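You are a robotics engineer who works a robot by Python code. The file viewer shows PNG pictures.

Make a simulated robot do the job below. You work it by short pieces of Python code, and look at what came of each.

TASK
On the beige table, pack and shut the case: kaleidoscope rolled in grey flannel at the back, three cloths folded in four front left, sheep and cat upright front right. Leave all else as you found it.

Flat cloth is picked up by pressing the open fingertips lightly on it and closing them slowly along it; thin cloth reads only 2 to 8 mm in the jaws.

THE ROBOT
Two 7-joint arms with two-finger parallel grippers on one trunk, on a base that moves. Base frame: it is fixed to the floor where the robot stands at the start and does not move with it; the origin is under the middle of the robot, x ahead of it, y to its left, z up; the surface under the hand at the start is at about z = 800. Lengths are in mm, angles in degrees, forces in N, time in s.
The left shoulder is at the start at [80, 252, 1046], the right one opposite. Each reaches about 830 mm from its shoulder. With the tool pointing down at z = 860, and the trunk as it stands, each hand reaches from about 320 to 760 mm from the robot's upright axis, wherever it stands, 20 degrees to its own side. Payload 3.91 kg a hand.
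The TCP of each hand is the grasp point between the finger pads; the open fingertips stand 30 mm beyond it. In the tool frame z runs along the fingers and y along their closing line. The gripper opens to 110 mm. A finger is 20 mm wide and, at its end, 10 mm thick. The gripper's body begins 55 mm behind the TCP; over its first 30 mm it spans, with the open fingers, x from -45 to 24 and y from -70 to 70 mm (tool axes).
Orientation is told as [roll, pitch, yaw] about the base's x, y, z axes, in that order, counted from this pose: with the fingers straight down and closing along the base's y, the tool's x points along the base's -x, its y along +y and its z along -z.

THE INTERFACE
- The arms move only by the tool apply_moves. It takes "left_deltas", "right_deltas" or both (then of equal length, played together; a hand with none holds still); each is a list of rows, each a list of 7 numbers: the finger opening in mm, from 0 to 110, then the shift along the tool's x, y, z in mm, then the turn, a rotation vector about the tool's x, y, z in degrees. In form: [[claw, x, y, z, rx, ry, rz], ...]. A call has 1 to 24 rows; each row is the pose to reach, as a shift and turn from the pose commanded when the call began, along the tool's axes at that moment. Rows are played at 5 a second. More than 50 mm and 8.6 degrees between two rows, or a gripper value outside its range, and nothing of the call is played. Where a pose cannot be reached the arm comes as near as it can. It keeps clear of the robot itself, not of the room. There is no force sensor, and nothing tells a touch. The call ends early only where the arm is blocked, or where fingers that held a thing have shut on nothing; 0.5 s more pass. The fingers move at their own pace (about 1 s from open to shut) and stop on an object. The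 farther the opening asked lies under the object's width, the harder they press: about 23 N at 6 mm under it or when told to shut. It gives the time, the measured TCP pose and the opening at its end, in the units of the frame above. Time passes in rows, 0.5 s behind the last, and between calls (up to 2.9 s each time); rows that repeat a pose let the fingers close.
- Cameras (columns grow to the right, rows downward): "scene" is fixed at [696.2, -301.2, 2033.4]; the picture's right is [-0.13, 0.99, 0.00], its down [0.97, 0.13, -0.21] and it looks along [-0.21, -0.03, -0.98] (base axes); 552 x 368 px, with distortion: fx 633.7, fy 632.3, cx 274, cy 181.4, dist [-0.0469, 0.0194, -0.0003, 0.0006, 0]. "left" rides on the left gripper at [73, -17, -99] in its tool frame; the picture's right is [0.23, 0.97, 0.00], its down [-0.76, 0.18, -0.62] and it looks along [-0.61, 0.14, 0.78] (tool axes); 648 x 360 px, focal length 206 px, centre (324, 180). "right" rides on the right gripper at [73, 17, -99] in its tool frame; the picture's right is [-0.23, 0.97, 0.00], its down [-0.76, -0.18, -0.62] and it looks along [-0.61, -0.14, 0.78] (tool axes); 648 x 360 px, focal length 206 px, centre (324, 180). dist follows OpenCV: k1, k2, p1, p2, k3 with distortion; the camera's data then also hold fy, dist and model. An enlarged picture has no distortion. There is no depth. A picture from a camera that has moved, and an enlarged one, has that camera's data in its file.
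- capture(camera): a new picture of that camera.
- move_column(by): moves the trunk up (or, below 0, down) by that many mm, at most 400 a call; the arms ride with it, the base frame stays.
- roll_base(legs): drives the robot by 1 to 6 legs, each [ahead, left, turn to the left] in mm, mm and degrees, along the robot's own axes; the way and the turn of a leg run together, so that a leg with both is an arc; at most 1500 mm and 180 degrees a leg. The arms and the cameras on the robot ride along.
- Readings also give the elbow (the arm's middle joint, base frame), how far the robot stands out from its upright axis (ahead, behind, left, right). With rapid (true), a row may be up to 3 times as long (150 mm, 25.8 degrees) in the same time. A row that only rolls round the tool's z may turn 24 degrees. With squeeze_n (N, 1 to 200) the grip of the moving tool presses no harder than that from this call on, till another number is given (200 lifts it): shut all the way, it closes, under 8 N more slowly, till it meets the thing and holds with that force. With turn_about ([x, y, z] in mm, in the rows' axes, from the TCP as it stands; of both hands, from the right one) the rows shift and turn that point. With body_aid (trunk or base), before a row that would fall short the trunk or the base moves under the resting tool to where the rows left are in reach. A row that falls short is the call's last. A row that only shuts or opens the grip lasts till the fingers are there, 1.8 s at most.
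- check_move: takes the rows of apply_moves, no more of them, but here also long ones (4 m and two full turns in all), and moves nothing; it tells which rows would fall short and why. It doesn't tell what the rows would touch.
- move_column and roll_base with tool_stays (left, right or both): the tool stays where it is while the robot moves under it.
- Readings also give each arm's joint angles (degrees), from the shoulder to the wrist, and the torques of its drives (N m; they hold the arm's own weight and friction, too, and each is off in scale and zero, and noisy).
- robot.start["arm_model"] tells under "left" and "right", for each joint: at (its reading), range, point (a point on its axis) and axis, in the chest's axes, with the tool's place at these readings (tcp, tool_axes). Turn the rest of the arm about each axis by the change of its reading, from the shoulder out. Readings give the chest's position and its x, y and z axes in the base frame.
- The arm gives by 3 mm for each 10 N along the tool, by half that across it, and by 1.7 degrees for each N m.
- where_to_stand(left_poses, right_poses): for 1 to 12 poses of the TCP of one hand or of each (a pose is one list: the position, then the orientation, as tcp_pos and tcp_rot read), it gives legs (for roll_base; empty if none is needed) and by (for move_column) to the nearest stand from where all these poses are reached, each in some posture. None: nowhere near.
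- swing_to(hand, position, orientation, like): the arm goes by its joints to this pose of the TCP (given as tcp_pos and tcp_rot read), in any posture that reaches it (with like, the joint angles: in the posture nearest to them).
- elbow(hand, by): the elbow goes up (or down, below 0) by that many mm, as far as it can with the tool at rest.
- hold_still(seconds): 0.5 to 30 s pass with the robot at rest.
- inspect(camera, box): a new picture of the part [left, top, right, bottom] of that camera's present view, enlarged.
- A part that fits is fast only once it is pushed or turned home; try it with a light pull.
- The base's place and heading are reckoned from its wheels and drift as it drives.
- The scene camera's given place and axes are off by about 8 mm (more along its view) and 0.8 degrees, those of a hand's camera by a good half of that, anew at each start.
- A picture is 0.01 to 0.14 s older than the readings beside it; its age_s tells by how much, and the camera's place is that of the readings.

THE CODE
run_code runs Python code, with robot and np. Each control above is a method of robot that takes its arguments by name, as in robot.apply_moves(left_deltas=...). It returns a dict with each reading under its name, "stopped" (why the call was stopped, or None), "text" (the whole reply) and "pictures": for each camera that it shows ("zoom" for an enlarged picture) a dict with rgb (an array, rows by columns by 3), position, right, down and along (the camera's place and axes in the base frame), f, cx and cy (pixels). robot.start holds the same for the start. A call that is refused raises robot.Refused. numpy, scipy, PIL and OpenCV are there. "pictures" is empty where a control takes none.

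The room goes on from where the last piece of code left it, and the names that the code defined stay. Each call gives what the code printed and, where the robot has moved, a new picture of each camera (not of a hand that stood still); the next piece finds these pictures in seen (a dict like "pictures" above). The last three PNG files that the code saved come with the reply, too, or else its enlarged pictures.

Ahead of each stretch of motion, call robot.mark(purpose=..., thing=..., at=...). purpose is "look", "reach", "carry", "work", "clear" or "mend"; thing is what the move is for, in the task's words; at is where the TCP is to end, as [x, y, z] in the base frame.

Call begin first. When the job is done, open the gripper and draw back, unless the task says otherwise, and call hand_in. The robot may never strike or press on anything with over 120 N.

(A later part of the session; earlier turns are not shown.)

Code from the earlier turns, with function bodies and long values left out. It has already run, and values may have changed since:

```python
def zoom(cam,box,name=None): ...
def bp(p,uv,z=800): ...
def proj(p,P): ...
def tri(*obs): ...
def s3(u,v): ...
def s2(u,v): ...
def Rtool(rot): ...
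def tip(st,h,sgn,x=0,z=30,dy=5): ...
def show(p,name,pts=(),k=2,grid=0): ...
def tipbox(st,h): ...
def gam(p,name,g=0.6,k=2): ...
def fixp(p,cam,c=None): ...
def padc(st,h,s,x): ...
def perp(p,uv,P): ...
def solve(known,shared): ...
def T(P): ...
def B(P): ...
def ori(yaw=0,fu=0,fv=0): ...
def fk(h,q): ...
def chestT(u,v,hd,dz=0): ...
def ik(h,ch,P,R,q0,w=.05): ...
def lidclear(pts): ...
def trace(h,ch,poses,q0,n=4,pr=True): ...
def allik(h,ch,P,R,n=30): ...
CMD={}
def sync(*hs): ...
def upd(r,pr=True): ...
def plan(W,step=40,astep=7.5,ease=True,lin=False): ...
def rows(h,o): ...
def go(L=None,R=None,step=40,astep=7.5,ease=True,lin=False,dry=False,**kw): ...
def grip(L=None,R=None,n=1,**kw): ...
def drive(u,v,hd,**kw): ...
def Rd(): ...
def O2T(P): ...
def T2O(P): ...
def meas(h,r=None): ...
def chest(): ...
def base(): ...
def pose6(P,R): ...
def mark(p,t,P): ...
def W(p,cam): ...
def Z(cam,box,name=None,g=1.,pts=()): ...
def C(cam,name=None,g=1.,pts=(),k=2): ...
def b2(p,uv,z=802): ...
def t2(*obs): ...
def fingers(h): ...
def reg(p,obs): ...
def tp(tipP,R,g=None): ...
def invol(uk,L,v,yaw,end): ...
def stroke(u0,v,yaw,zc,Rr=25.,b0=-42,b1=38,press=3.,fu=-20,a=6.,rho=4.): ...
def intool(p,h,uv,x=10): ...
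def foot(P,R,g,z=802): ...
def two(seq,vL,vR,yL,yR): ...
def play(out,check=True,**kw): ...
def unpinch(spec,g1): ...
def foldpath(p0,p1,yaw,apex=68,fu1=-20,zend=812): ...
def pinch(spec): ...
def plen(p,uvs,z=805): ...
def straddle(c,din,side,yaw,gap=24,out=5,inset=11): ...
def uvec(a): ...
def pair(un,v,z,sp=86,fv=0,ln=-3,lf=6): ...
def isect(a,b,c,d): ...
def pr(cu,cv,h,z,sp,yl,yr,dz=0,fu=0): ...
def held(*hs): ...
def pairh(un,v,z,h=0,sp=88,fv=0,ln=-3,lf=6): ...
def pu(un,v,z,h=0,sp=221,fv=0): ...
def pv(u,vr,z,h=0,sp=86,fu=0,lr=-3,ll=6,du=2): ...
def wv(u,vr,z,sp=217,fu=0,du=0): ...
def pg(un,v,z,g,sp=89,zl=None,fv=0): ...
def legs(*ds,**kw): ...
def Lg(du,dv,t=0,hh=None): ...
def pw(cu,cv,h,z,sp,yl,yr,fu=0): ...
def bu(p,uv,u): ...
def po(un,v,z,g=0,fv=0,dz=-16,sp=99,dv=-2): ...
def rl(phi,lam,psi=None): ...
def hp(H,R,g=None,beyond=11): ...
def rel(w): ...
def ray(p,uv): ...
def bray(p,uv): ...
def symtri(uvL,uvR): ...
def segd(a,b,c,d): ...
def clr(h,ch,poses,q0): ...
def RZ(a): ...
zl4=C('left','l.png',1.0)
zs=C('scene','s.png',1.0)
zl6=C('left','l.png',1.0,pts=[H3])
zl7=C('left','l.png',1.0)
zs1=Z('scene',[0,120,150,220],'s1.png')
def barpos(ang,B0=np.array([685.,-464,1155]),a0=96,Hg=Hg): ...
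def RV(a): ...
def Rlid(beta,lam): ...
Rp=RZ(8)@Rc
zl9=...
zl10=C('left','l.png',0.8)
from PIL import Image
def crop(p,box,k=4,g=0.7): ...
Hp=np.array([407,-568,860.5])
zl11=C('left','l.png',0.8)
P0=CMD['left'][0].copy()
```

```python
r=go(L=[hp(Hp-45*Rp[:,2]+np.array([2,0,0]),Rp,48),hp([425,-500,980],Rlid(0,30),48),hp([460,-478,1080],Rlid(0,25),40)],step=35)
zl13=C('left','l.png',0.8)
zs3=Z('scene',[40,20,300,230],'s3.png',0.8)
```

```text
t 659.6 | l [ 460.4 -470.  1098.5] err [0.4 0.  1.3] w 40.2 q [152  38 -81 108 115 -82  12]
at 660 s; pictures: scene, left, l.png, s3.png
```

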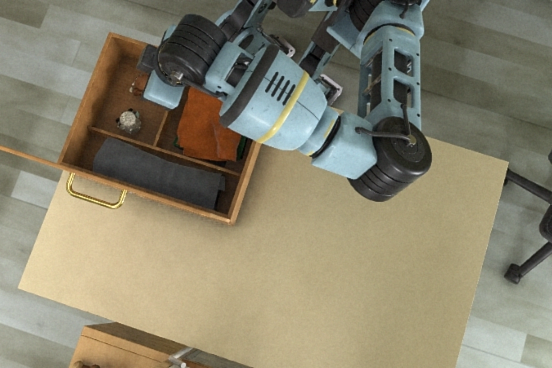

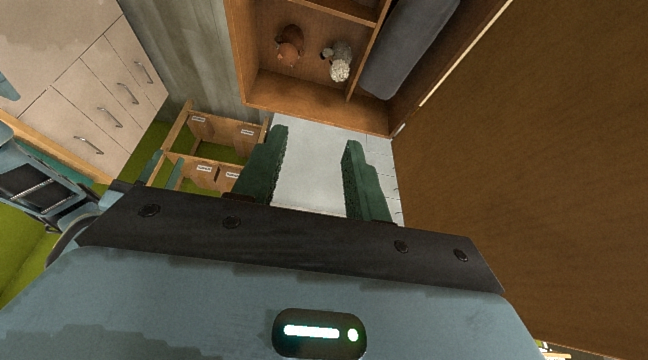

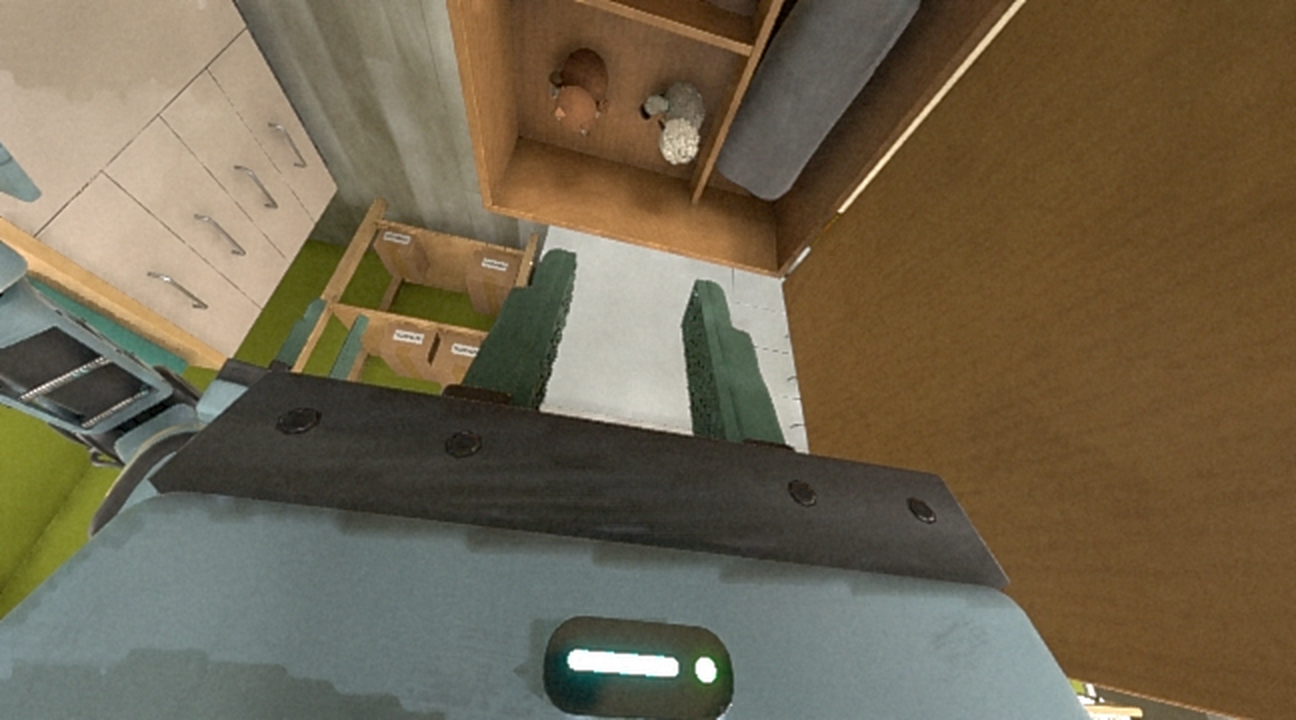

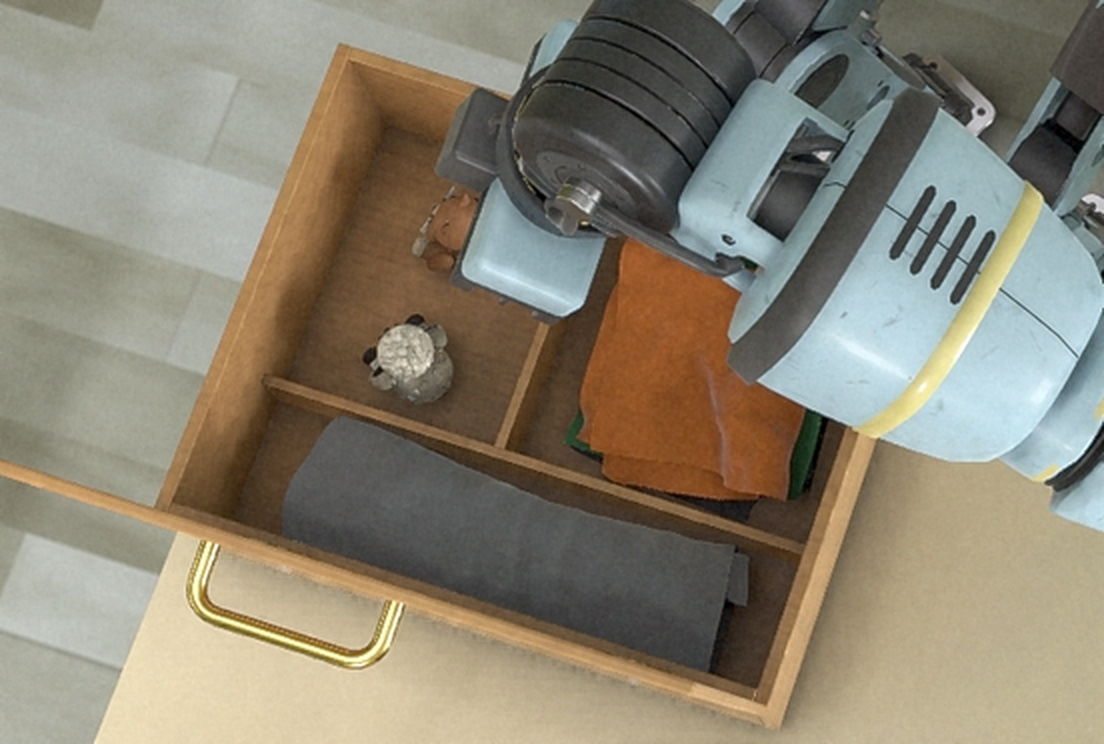

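```python
zl13z=Z('left',[220,0,460,160],'lz.png',0.8)
print('scene: front-right outer',b2(zs3,(339,43),900),'inner',b2(zs3,(348,59),900),'back-right inner',b2(zs3,(175,501),900),'back-left outer',b2(zs3,(778,729),900),'junction',b2(zs3,(503,450),847))
print('hand: fr outer',b2(zl13,(485,207),900),'inner',b2(zl13,(493,205),900),'br inner',b2(zl13,(779,271),900),'junction',b2(zl13,(752,55),847))
print(t2((zl9,(908,378)),(zl13,(779,271))), t2((zl9,(517,307)),(zl13,(493,205))), t2((zl9,(957,111)),(zl13,(749,56)),(zl10,(1130,209))))
print('lid lower right corner',t2((zl9,(912,391)),(zl13,(783,280))))
```

```text
scene: front-right outer [ 350.9 -638.4  900. ] inner [ 358.1 -630.3  900. ] back-right inner [ 617.6 -628.   900. ] back-left outer [ 632.9 -288.6  900. ] junction [ 528.7 -488.   847. ]
hand: fr outer [ 338.6 -644.   900. ] inner [ 345.8 -639.6  900. ] br inner [ 603.8 -641.8  900. ] junction [ 517.7 -506.1  847. ]
(array([ 603.5, -642.2,  900.1]), [0.4, 0.4]) (array([ 347.2, -638.2,  901.2]), [0.9, 0.9]) (array([ 516.9, -506.9,  847.6]), [2.1, 0.9, 1.2])
lid lower right corner (array([ 608.3, -644.8,  907.5]), [0.7, 0.7])
at 660 s; pictures: lz.png
```

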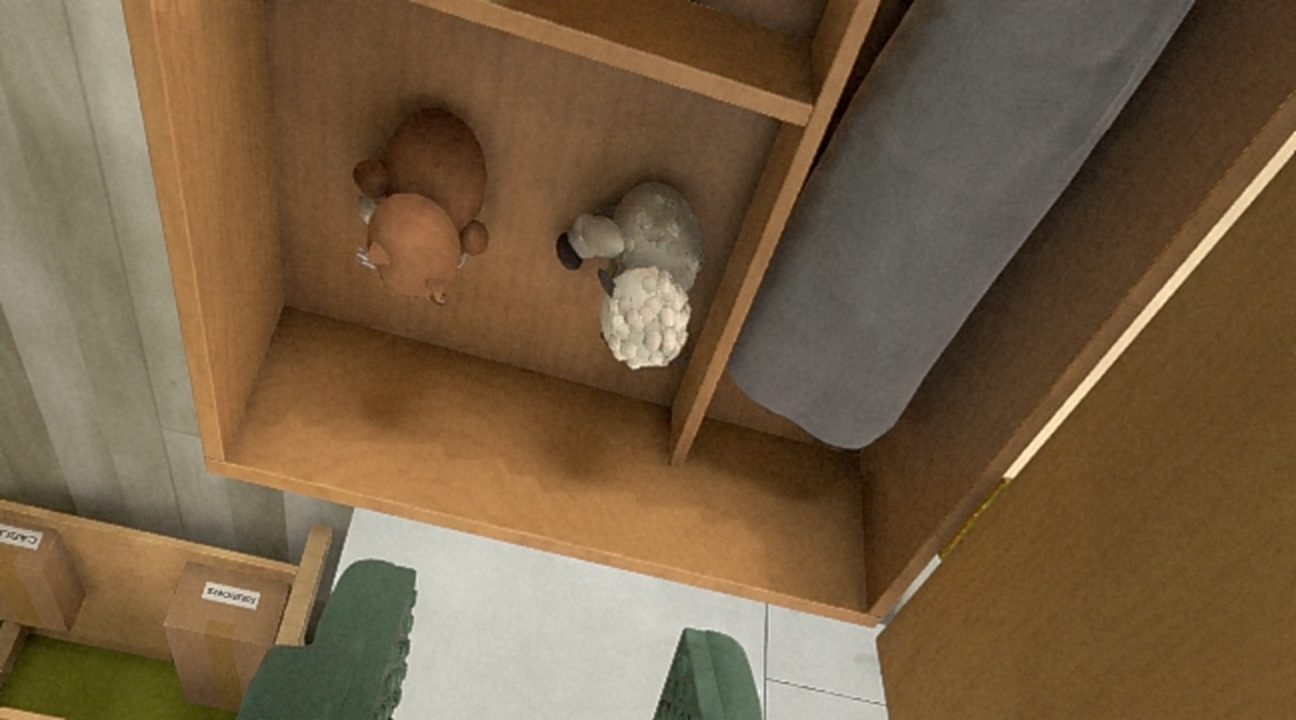

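```python
RL=Rlid(0,27)
mark('reach','lid of the case',[672,-469,1172])
path=[hp([500,-477,1170],RL,34),hp([570,-477,1218],RL,28),hp([630,-477,1222],RL,24),hp([672,-477,1212],RL,24)]
r=go(L=path,step=38)
zl14=C('left','l.png',0.9,pts=[[672,-477,1155],[672,-517,1155],[672,-437,1155]])
```

```text
t 661.9 | l [ 672.  -468.3 1228.4] err [-0.   0.1 -0.5] w 24.3 q [ 157   11  -78   24  108 -107  -40]
at 662 s; pictures: scene, left, l.png
```

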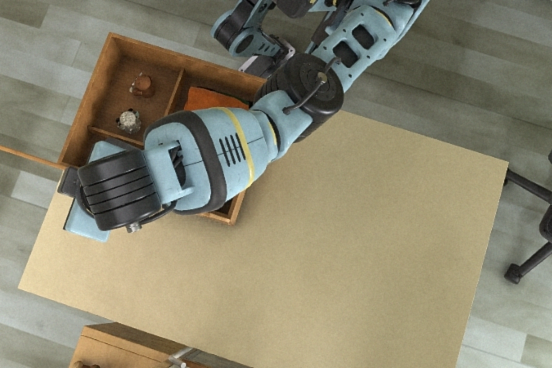

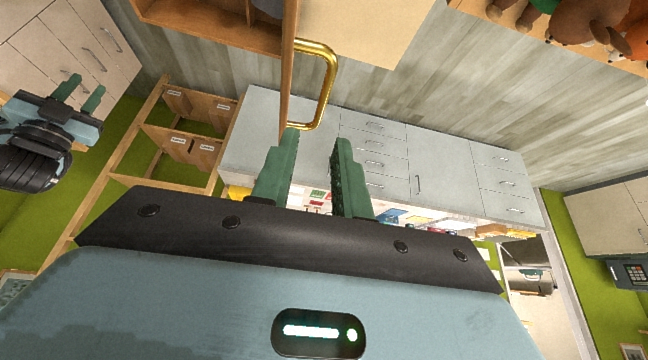

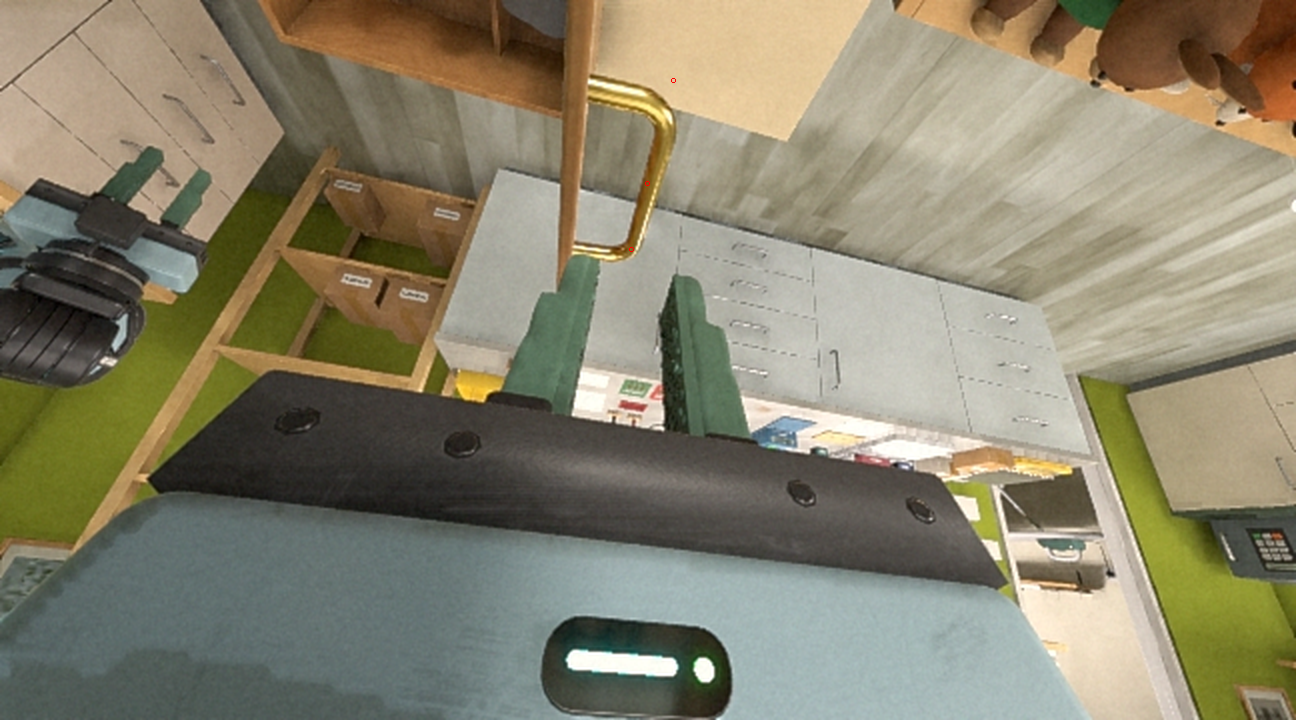

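```python
zl14z=Z('left',[260,20,380,150],'lz.png',0.9)
for z in (1135,1145,1150,1155,1160,1165):
    a=b2(zl14,(600,89),z);b=b2(zl14,(590,249),z);c=b2(zl14,(651,180),z)
    sa=b2(zs1,(538,395),z);sb=b2(zs1,(920,517),z);sc=b2(zs1,(680,593),z)
    print(z,'hand',a[:2],b[:2],'sp %.1f mid %.1f bar u %.1f'%(a[1]-b[1],(a[1]+b[1])/2,c[0]),'| scene sp %.1f mid %.1f bar u %.1f'%(sb[1]-sa[1],(sa[1]+sb[1])/2,sc[0]))
for z in (1172,1178): print('lid top edge',b2(zl14,(567,40),z),b2(zl14,(592,40),z),b2(zl14,(560,220),z),b2(zl14,(576,220),z))
```

```text
1135 hand [ 648.4 -458.7] [ 650.8 -548.9] sp 90.1 mid -503.8 bar u 674.3 | scene sp 81.6 mid -471.9 bar u 684.1
1145 hand [ 649.4 -452.1] [ 651.6 -536.2] sp 84.1 mid -494.2 bar u 673.6 | scene sp 80.7 mid -468.6 bar u 684.8
1150 hand [ 649.9 -448.8] [ 652.1 -529.9] sp 81.1 mid -489.4 bar u 673.2 | scene sp 80.3 mid -466.9 bar u 685.1
1155 hand [ 650.4 -445.5] [ 652.5 -523.6] sp 78.1 mid -484.5 bar u 672.9 | scene sp 79.8 mid -465.3 bar u 685.4
1160 hand [ 650.9 -442.2] [ 652.9 -517.2] sp 75.0 mid -479.7 bar u 672.5 | scene sp 79.4 mid -463.6 bar u 685.7
1165 hand [ 651.4 -438.9] [ 653.4 -510.9] sp 72.0 mid -474.9 bar u 672.1 | scene sp 78.9 mid -462.0 bar u 686.0
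lid top edge [ 643.  -424.4 1172. ] [ 649.1 -422.8 1172. ] [ 641.4 -488.7 1172. ] [ 647.5 -486.7 1172. ]
lid top edge [ 644.1 -420.9 1178. ] [ 649.9 -419.4 1178. ] [ 642.5 -481.8 1178. ] [ 648.4 -479.9 1178. ]
at 662 s; pictures: lz.png
```

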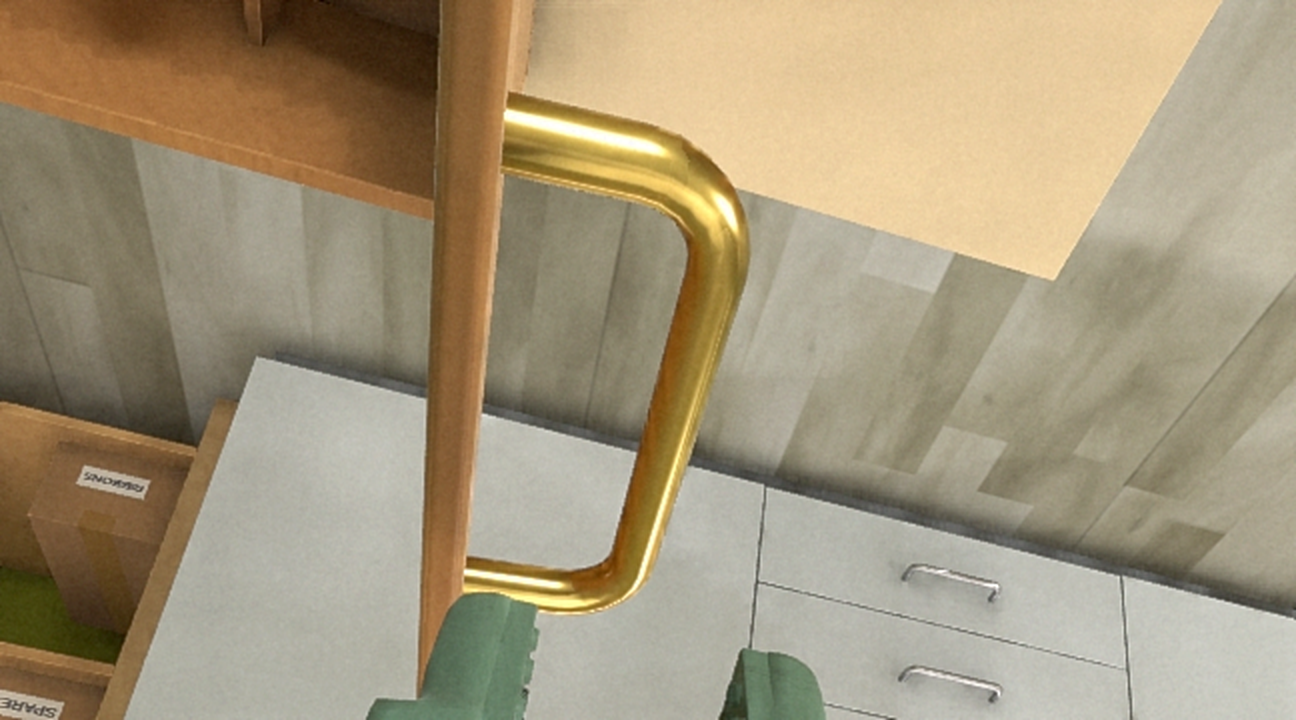

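```python
print(t2((zl9,(976,366)),(zl10,(1082,505)),(zl13z,(942,555))), t2((zl9,(1050,345)),(zl10,(1215,510)),(zl13z,(1004,480))))
Bb=np.array([674.5,-481,1155])
for be in (0,-5,-8):
  for lam in (27,30):
    Rg=Rlid(be,lam)
    try:
        go(L=[hp(Bb+np.array([2,0,34]),Rlid(be*0.6,lam),18,16),hp(Bb,Rg,18,16)],dry=True); print(be,lam,'ok')
    except Exception as e: print(be,lam,str(e)[:200])
```

```text
(array([ 613.1, -603. ,  902.3]), [0.6, 0.4, 0.3]) (array([ 612.9, -563.6,  903.6]), [1.1, 0.7, 0.8])
2 rows; every row is in reach
0 27 ok
2 rows; every row is in reach
0 30 ok
2 rows; every row is in reach
-5 27 ok
2 rows; every row is in reach
-5 30 ok
2 rows; every row is in reach
-8 27 ok
2 rows; every row is in reach
-8 30 ok
at 662 s; pictures: scene
```

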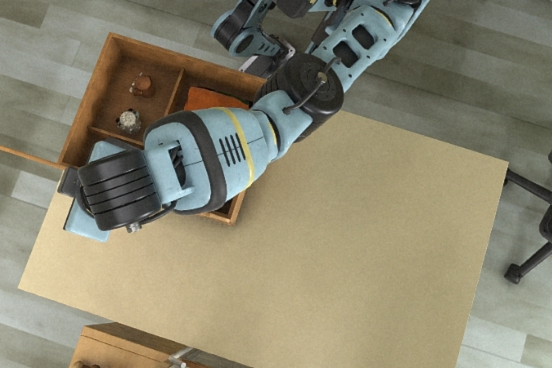

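```python
Rg=Rlid(-6,28)
r=go(L=[hp(Bb+np.array([3,0,25]),Rg,19,16)],step=15)
zl15=C('left','l.png',0.9,pts=[Bb])
zl15z=Z('left',[260,60,380,200],'lz.png',0.9,pts=[Bb])
```

```text
t 663.1 | l [ 679.  -474.5 1191.9] err [ 0.2 -0.1 -0.4] w 19.2 q [ 152   13  -76   26  110 -107  -37]
at 663 s; pictures: scene, left, l.png, lz.png
```

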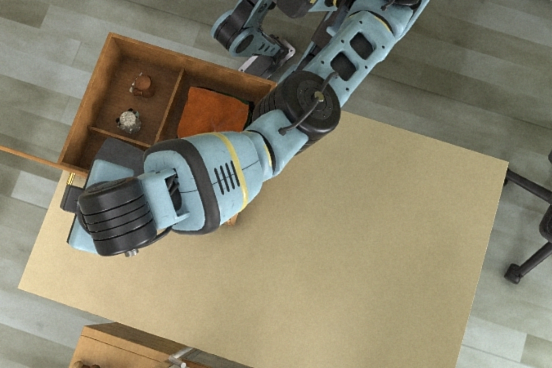

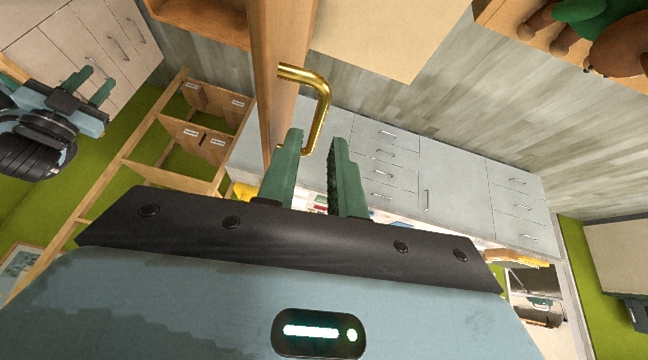

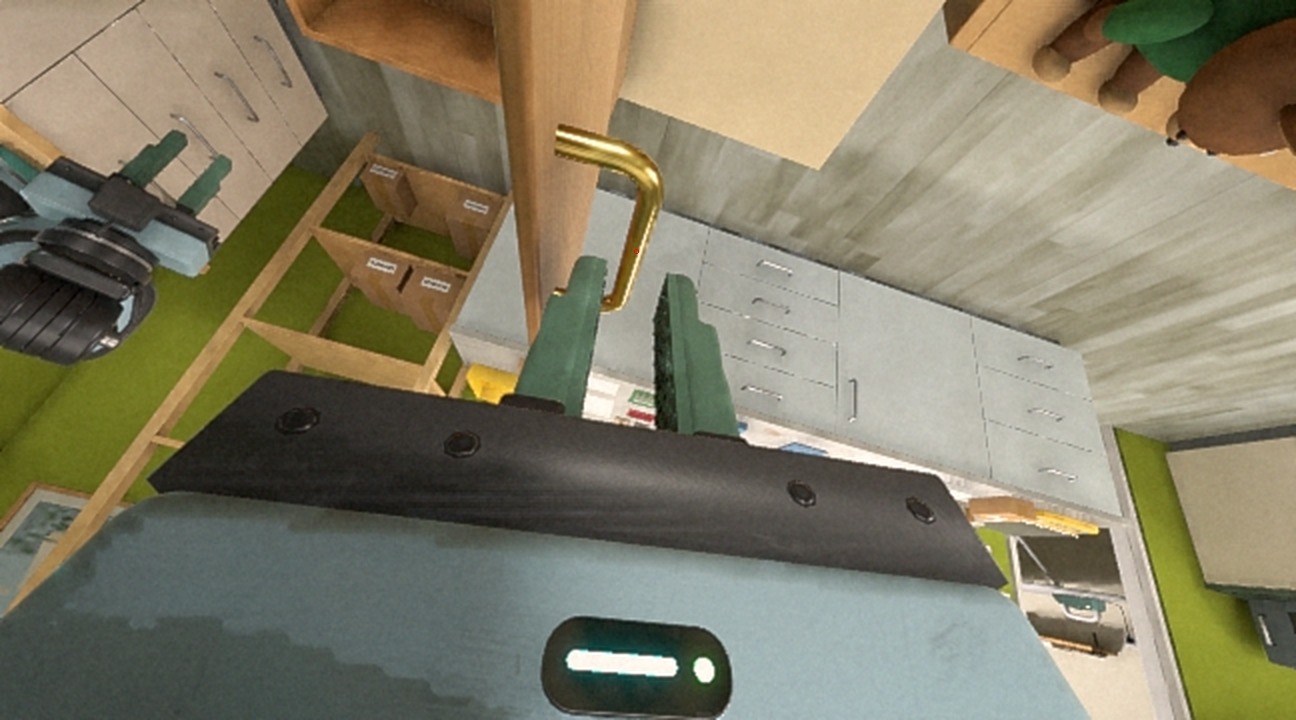

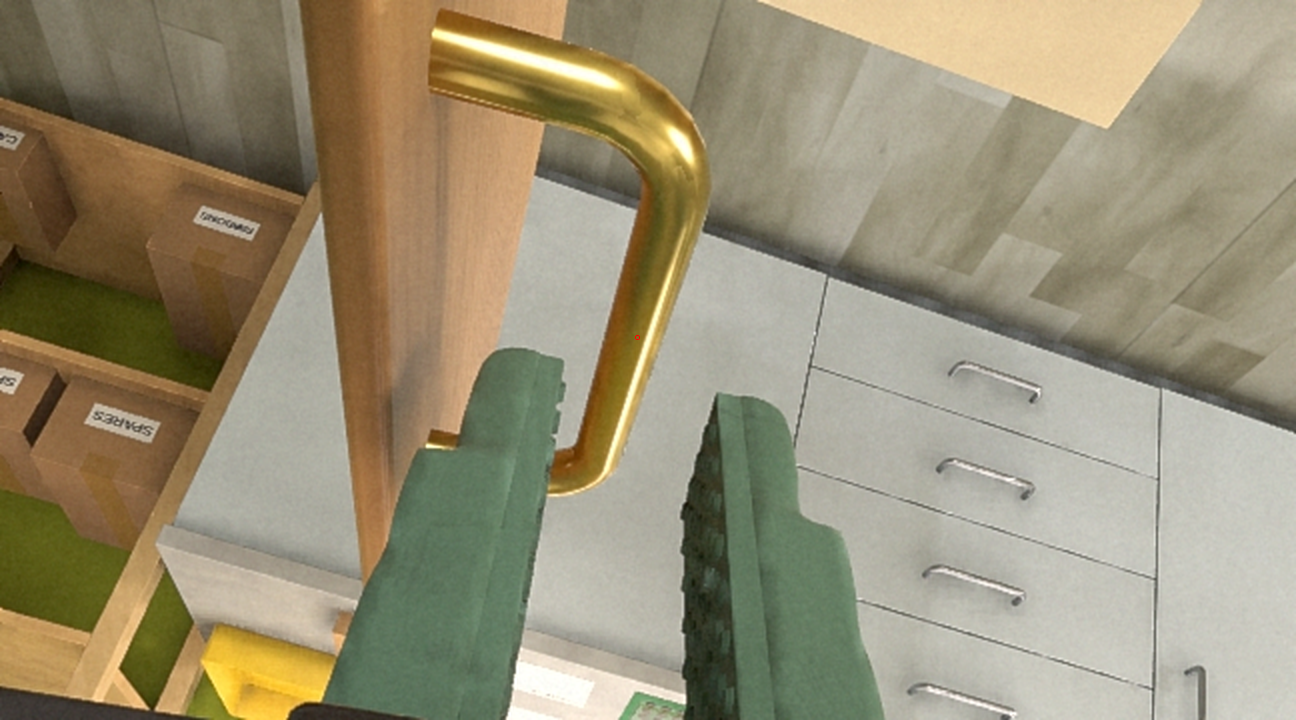

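```python
print(t2((zl14z,(697,195)),(zl15z,(660,140))), t2((zl14z,(620,586)),(zl15z,(588,470))))
```

```text
(array([ 670.5, -448.7, 1154. ]), [1.0, 1.0]) (array([ 672. , -524.6, 1150.7]), [0.1, 0.1])
at 663 s; pictures: none, as the robot has not moved
```

```python
Bb=np.array([674.3,-483,1152.5])
r=go(L=[hp(Bb,Rg,19,16)],step=14)
zl16=C('left','l0.png',0.9,pts=[Bb])
r=grip(L=0,squeeze_n=28)
zl17=C('left','l.png',0.9,pts=[Bb])
sc0=C('scene','s.png')
```

```text
t 663.9 | l [ 675.3 -476.5 1164.8] err [-0.3 -0.1  0. ] w 19.2 q [ 149   19  -77   40  112 -102  -31]
t 664.4 | l [ 674.3 -477.5 1165. ] err [-1.3 -1.1  0.2] w 8.1 q [ 149   19  -77   40  112 -102  -31]
at 664 s; pictures: scene, left, l0.png, l.png, s.png
```

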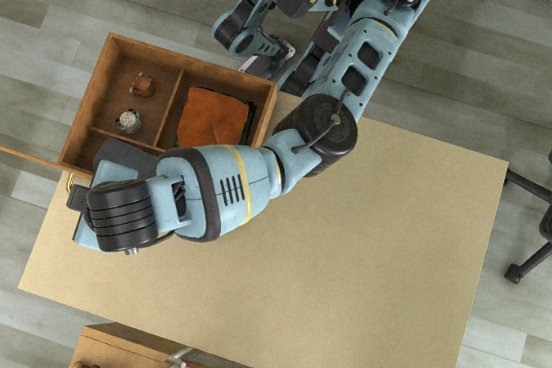

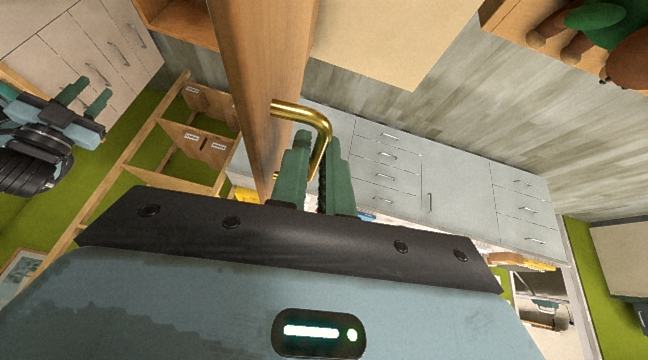

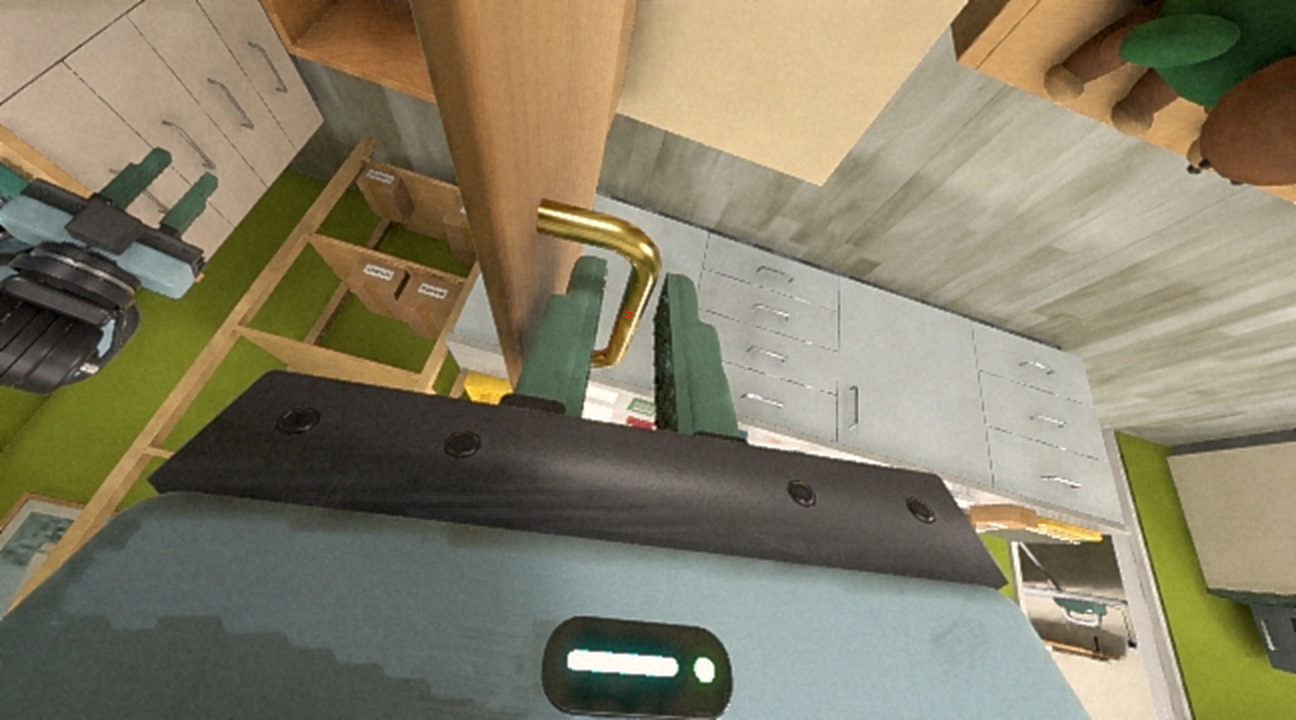

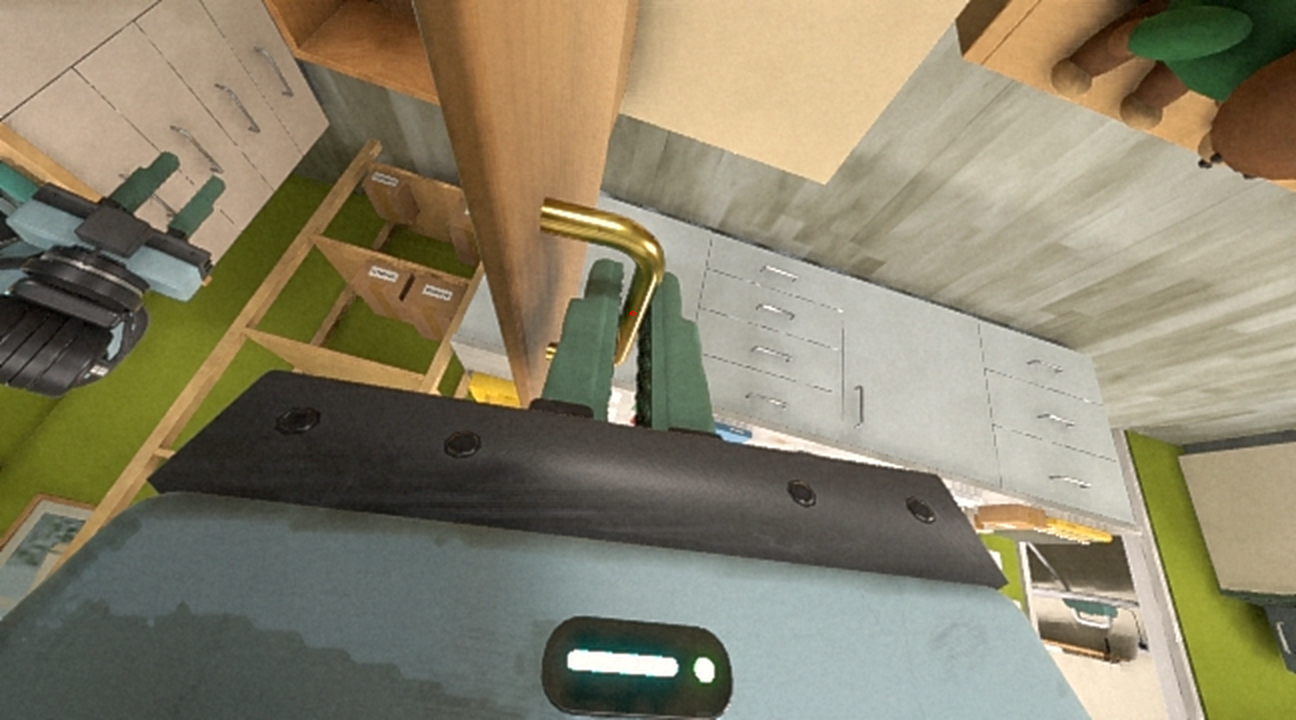

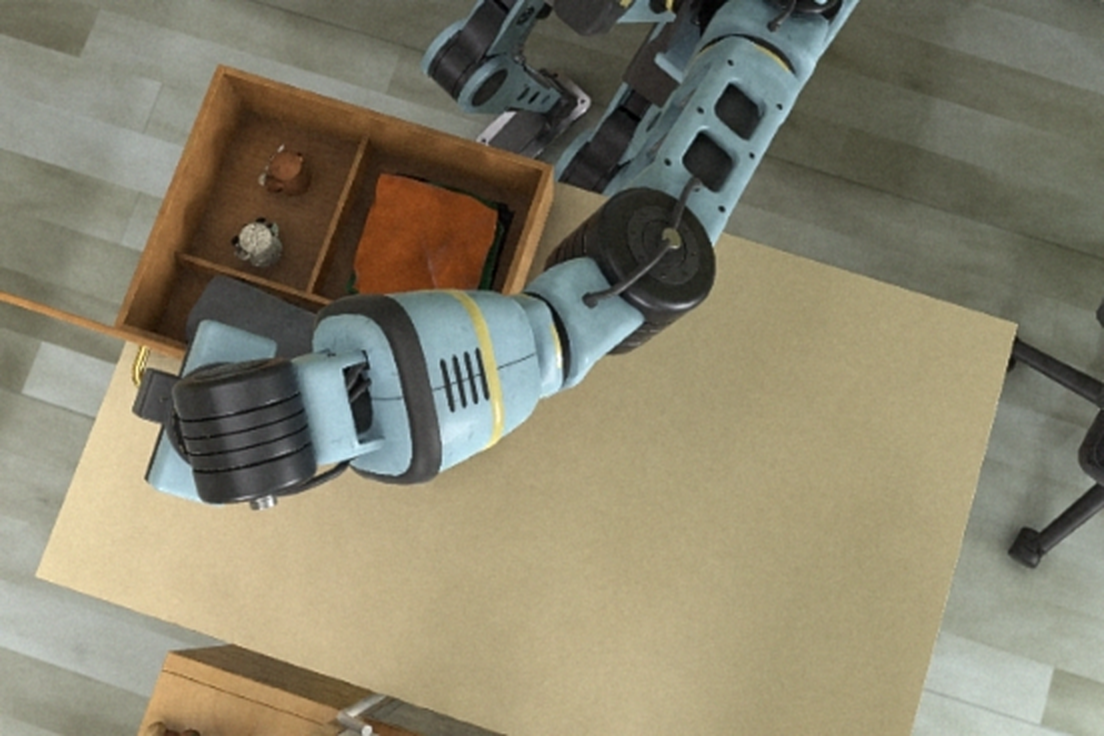

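```python
Hg=np.array([613.,903.]); B0=np.array([673.3,-484,1152.5])
def lidpose(a):
    f=(97-a)/97
    return hp(barpos(a,B0,97,Hg),Rlid(-6+14*f,28-4*f),0,16)
arc=[lidpose(a) for a in np.linspace(93,0,14)]
try: go(L=arc,dry=True)
except Exception as e: print(e)
print([np.round(barpos(a,B0,97,Hg)) for a in (90,60,30,0)])
mark('work','lid of the case',lidpose(0)[0])
r=go(L=[lidpose(93)],step=8)
zl18=C('left','l.png',0.9)
sc1=C('scene','s.png')
d=np.abs(sc1['rgb'].astype(int)-sc0['rgb'].astype(int)).sum(2)
Image.fromarray(np.clip(d*2,0,255).astype(np.uint8)).resize((1104,736)).save('d.png')
```

```text
12 rows; left hand would fall short: row 10 (row 10: the arm would meet the robot's body; short by 12.0 mm and 0.0 degrees; another posture of the arm reaches the last pose; with body_aid the robot looks for a place from which the rows are in reach)
[array([ 642., -484., 1158.]), array([ 511., -484., 1139.]), array([ 407., -484., 1056.]), array([ 358., -484.,  932.])]
t 665.5 | l [ 657.  -476.9 1168.3] err [ 0.1  0.5 -0.1] w 8.1 q [ 149   22  -76   48  113 -101  -26]
at 666 s; pictures: scene, left, l.png, s.png, d.png
```

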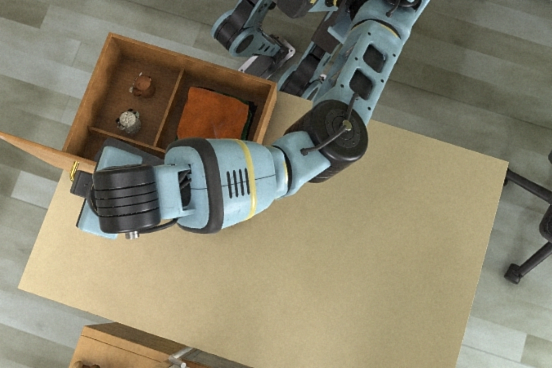

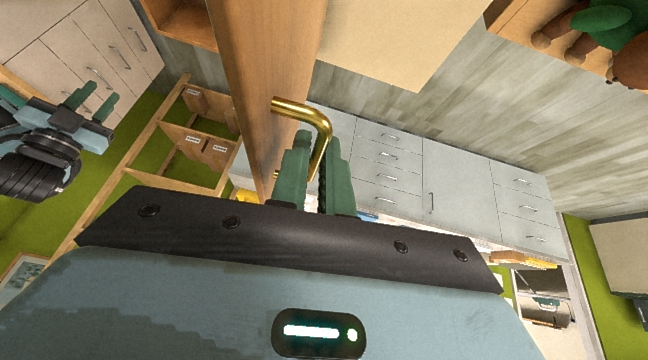

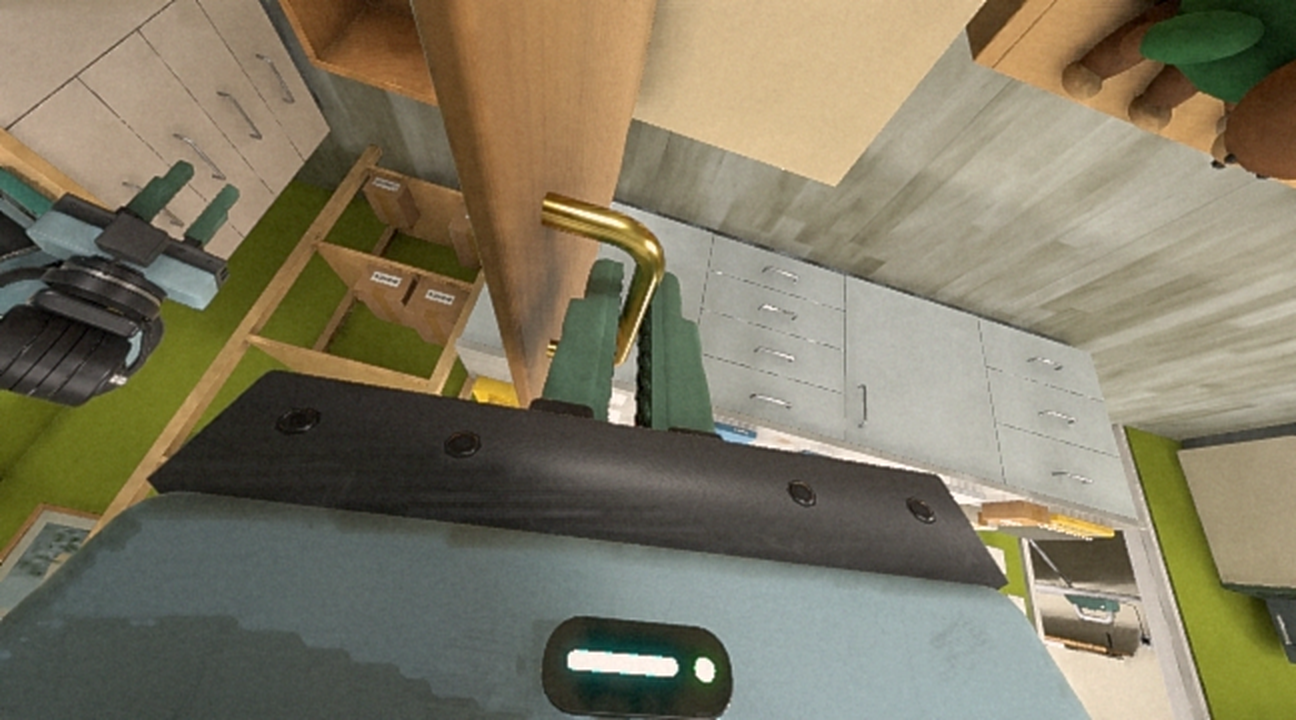

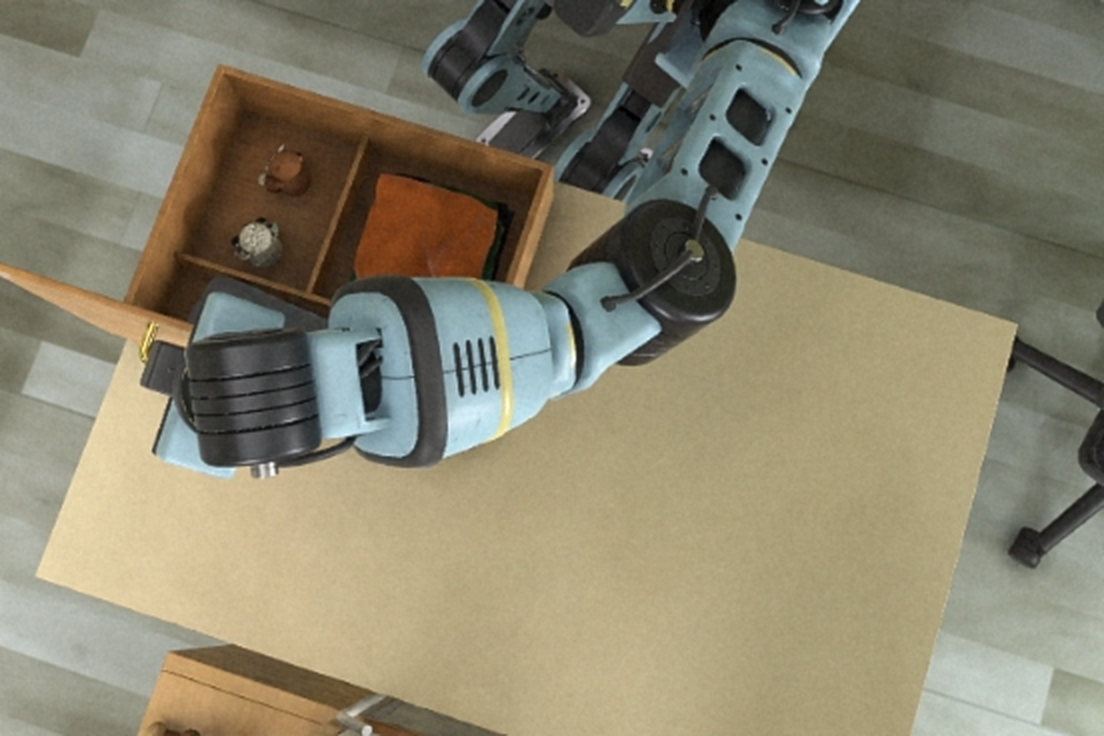

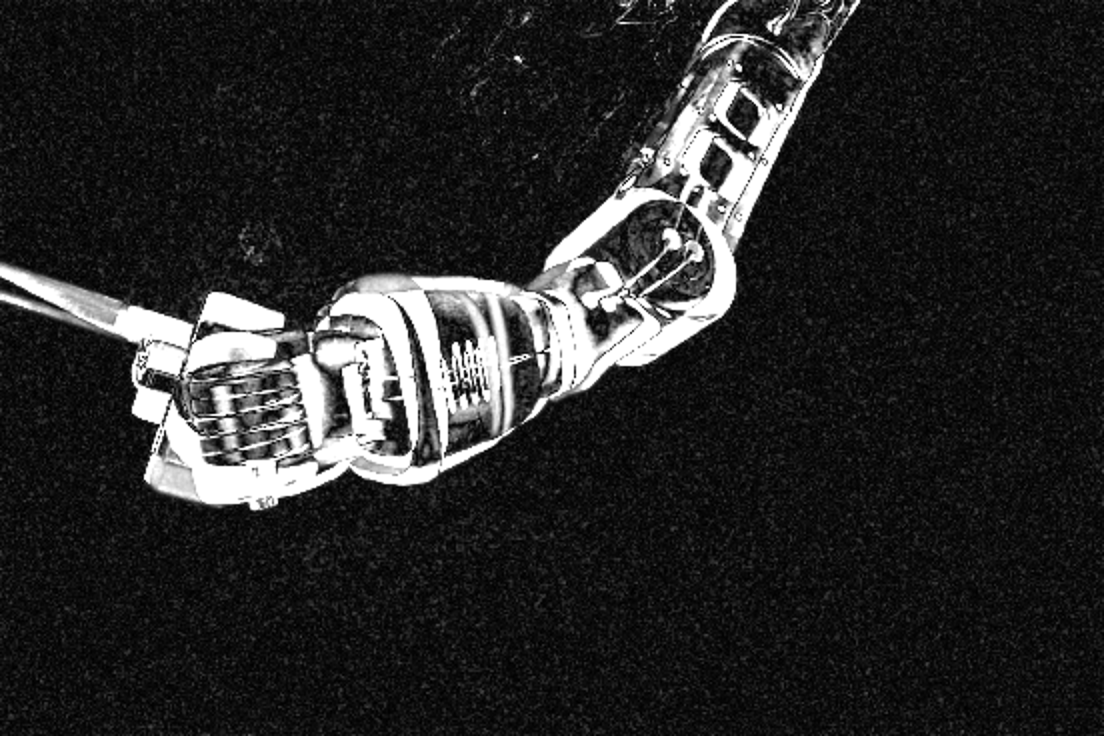

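```python
za=Z('scene',[105,65,165,140],'toys.png',0.8)
Image.fromarray(np.hstack([crop(p,(110,100,150,140),8,0.8) for p in (zs,sc0,sc1)])).save('cmp.png')
def mk(be1,lam1):
    def f_(a):
        f=(97-a)/97
        return hp(barpos(a,B0,97,Hg),Rlid(-6+(be1+6)*f,28+(lam1-28)*f),0,16)
    return f_
for be1,lam1 in ((0,24),(0,15),(-6,24),(-6,15),(-12,24),(-12,15),(0,5),(-6,5)):
    try: go(L=[mk(be1,lam1)(a) for a in np.linspace(86,-1,13)],dry=True); print(be1,lam1,'ok')
    except Exception as e: print(be1,lam1,str(e)[:150])
```

```text
12 rows; every row is in reach
0 24 ok
12 rows; every row is in reach
0 15 ok
12 rows; every row is in reach
-6 24 ok
12 rows; every row is in reach
-6 15 ok
12 rows; every row is in reach
-12 24 ok
12 rows; every row is in reach
-12 15 ok
12 rows; every row is in reach
0 5 ok
12 rows; every row is in reach
-6 5 ok
at 666 s; pictures: scene, toys.png, cmp.png
```

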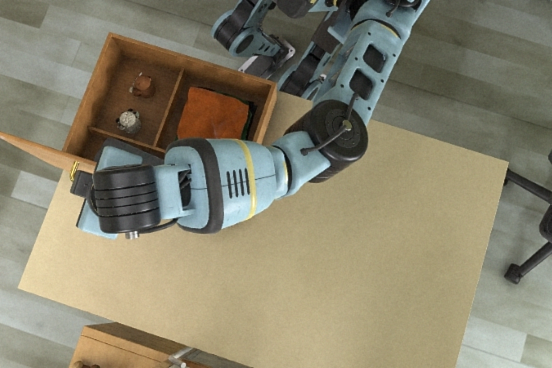

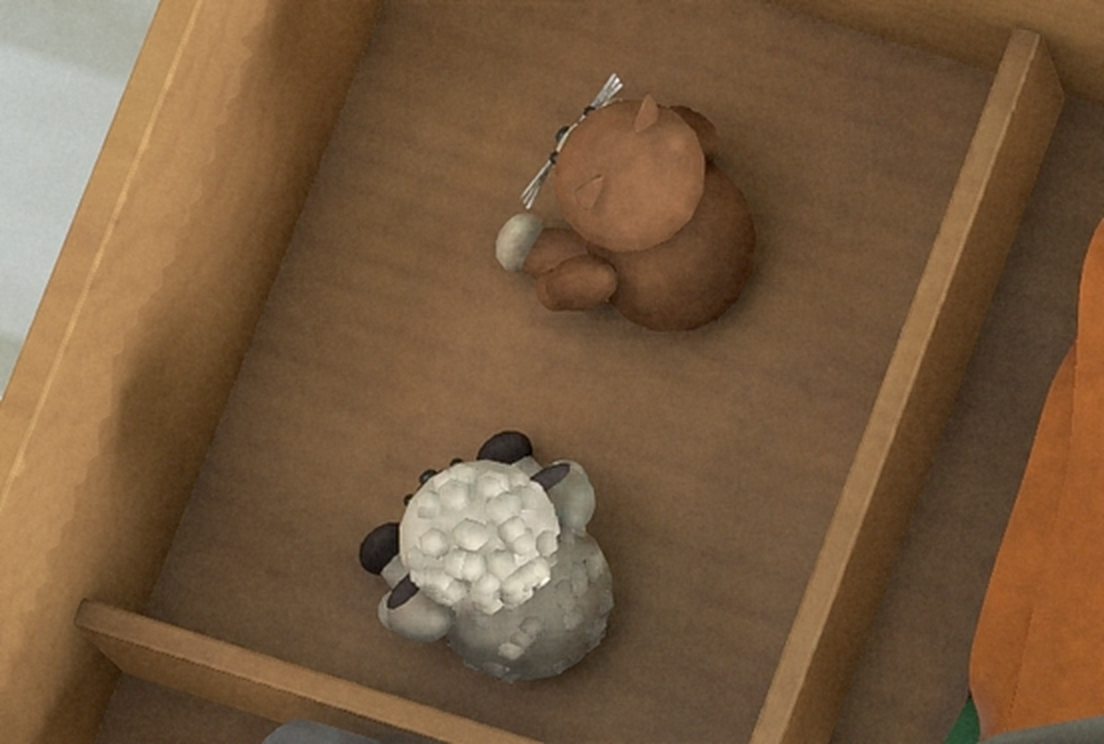

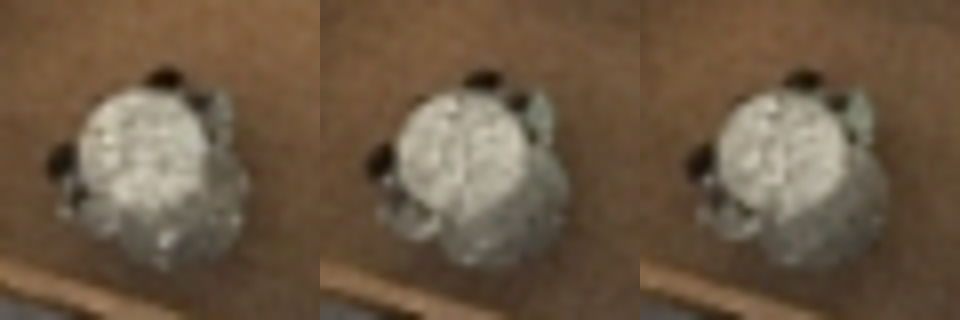

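```python
lp=mk(-2,20)
r=go(L=[lp(a) for a in np.linspace(87,12,13)],step=26)
zl19=C('left','l.png',0.9)
sc2=C('scene','s.png')
```

```text
t 668.9 | l [ 372.  -479.8  997.4] err [ 1.7 -0.9 -0.5] w 7.8 q [145  33 -82 127 106 -76  34]
at 669 s; pictures: scene, left, l.png, s.png
```

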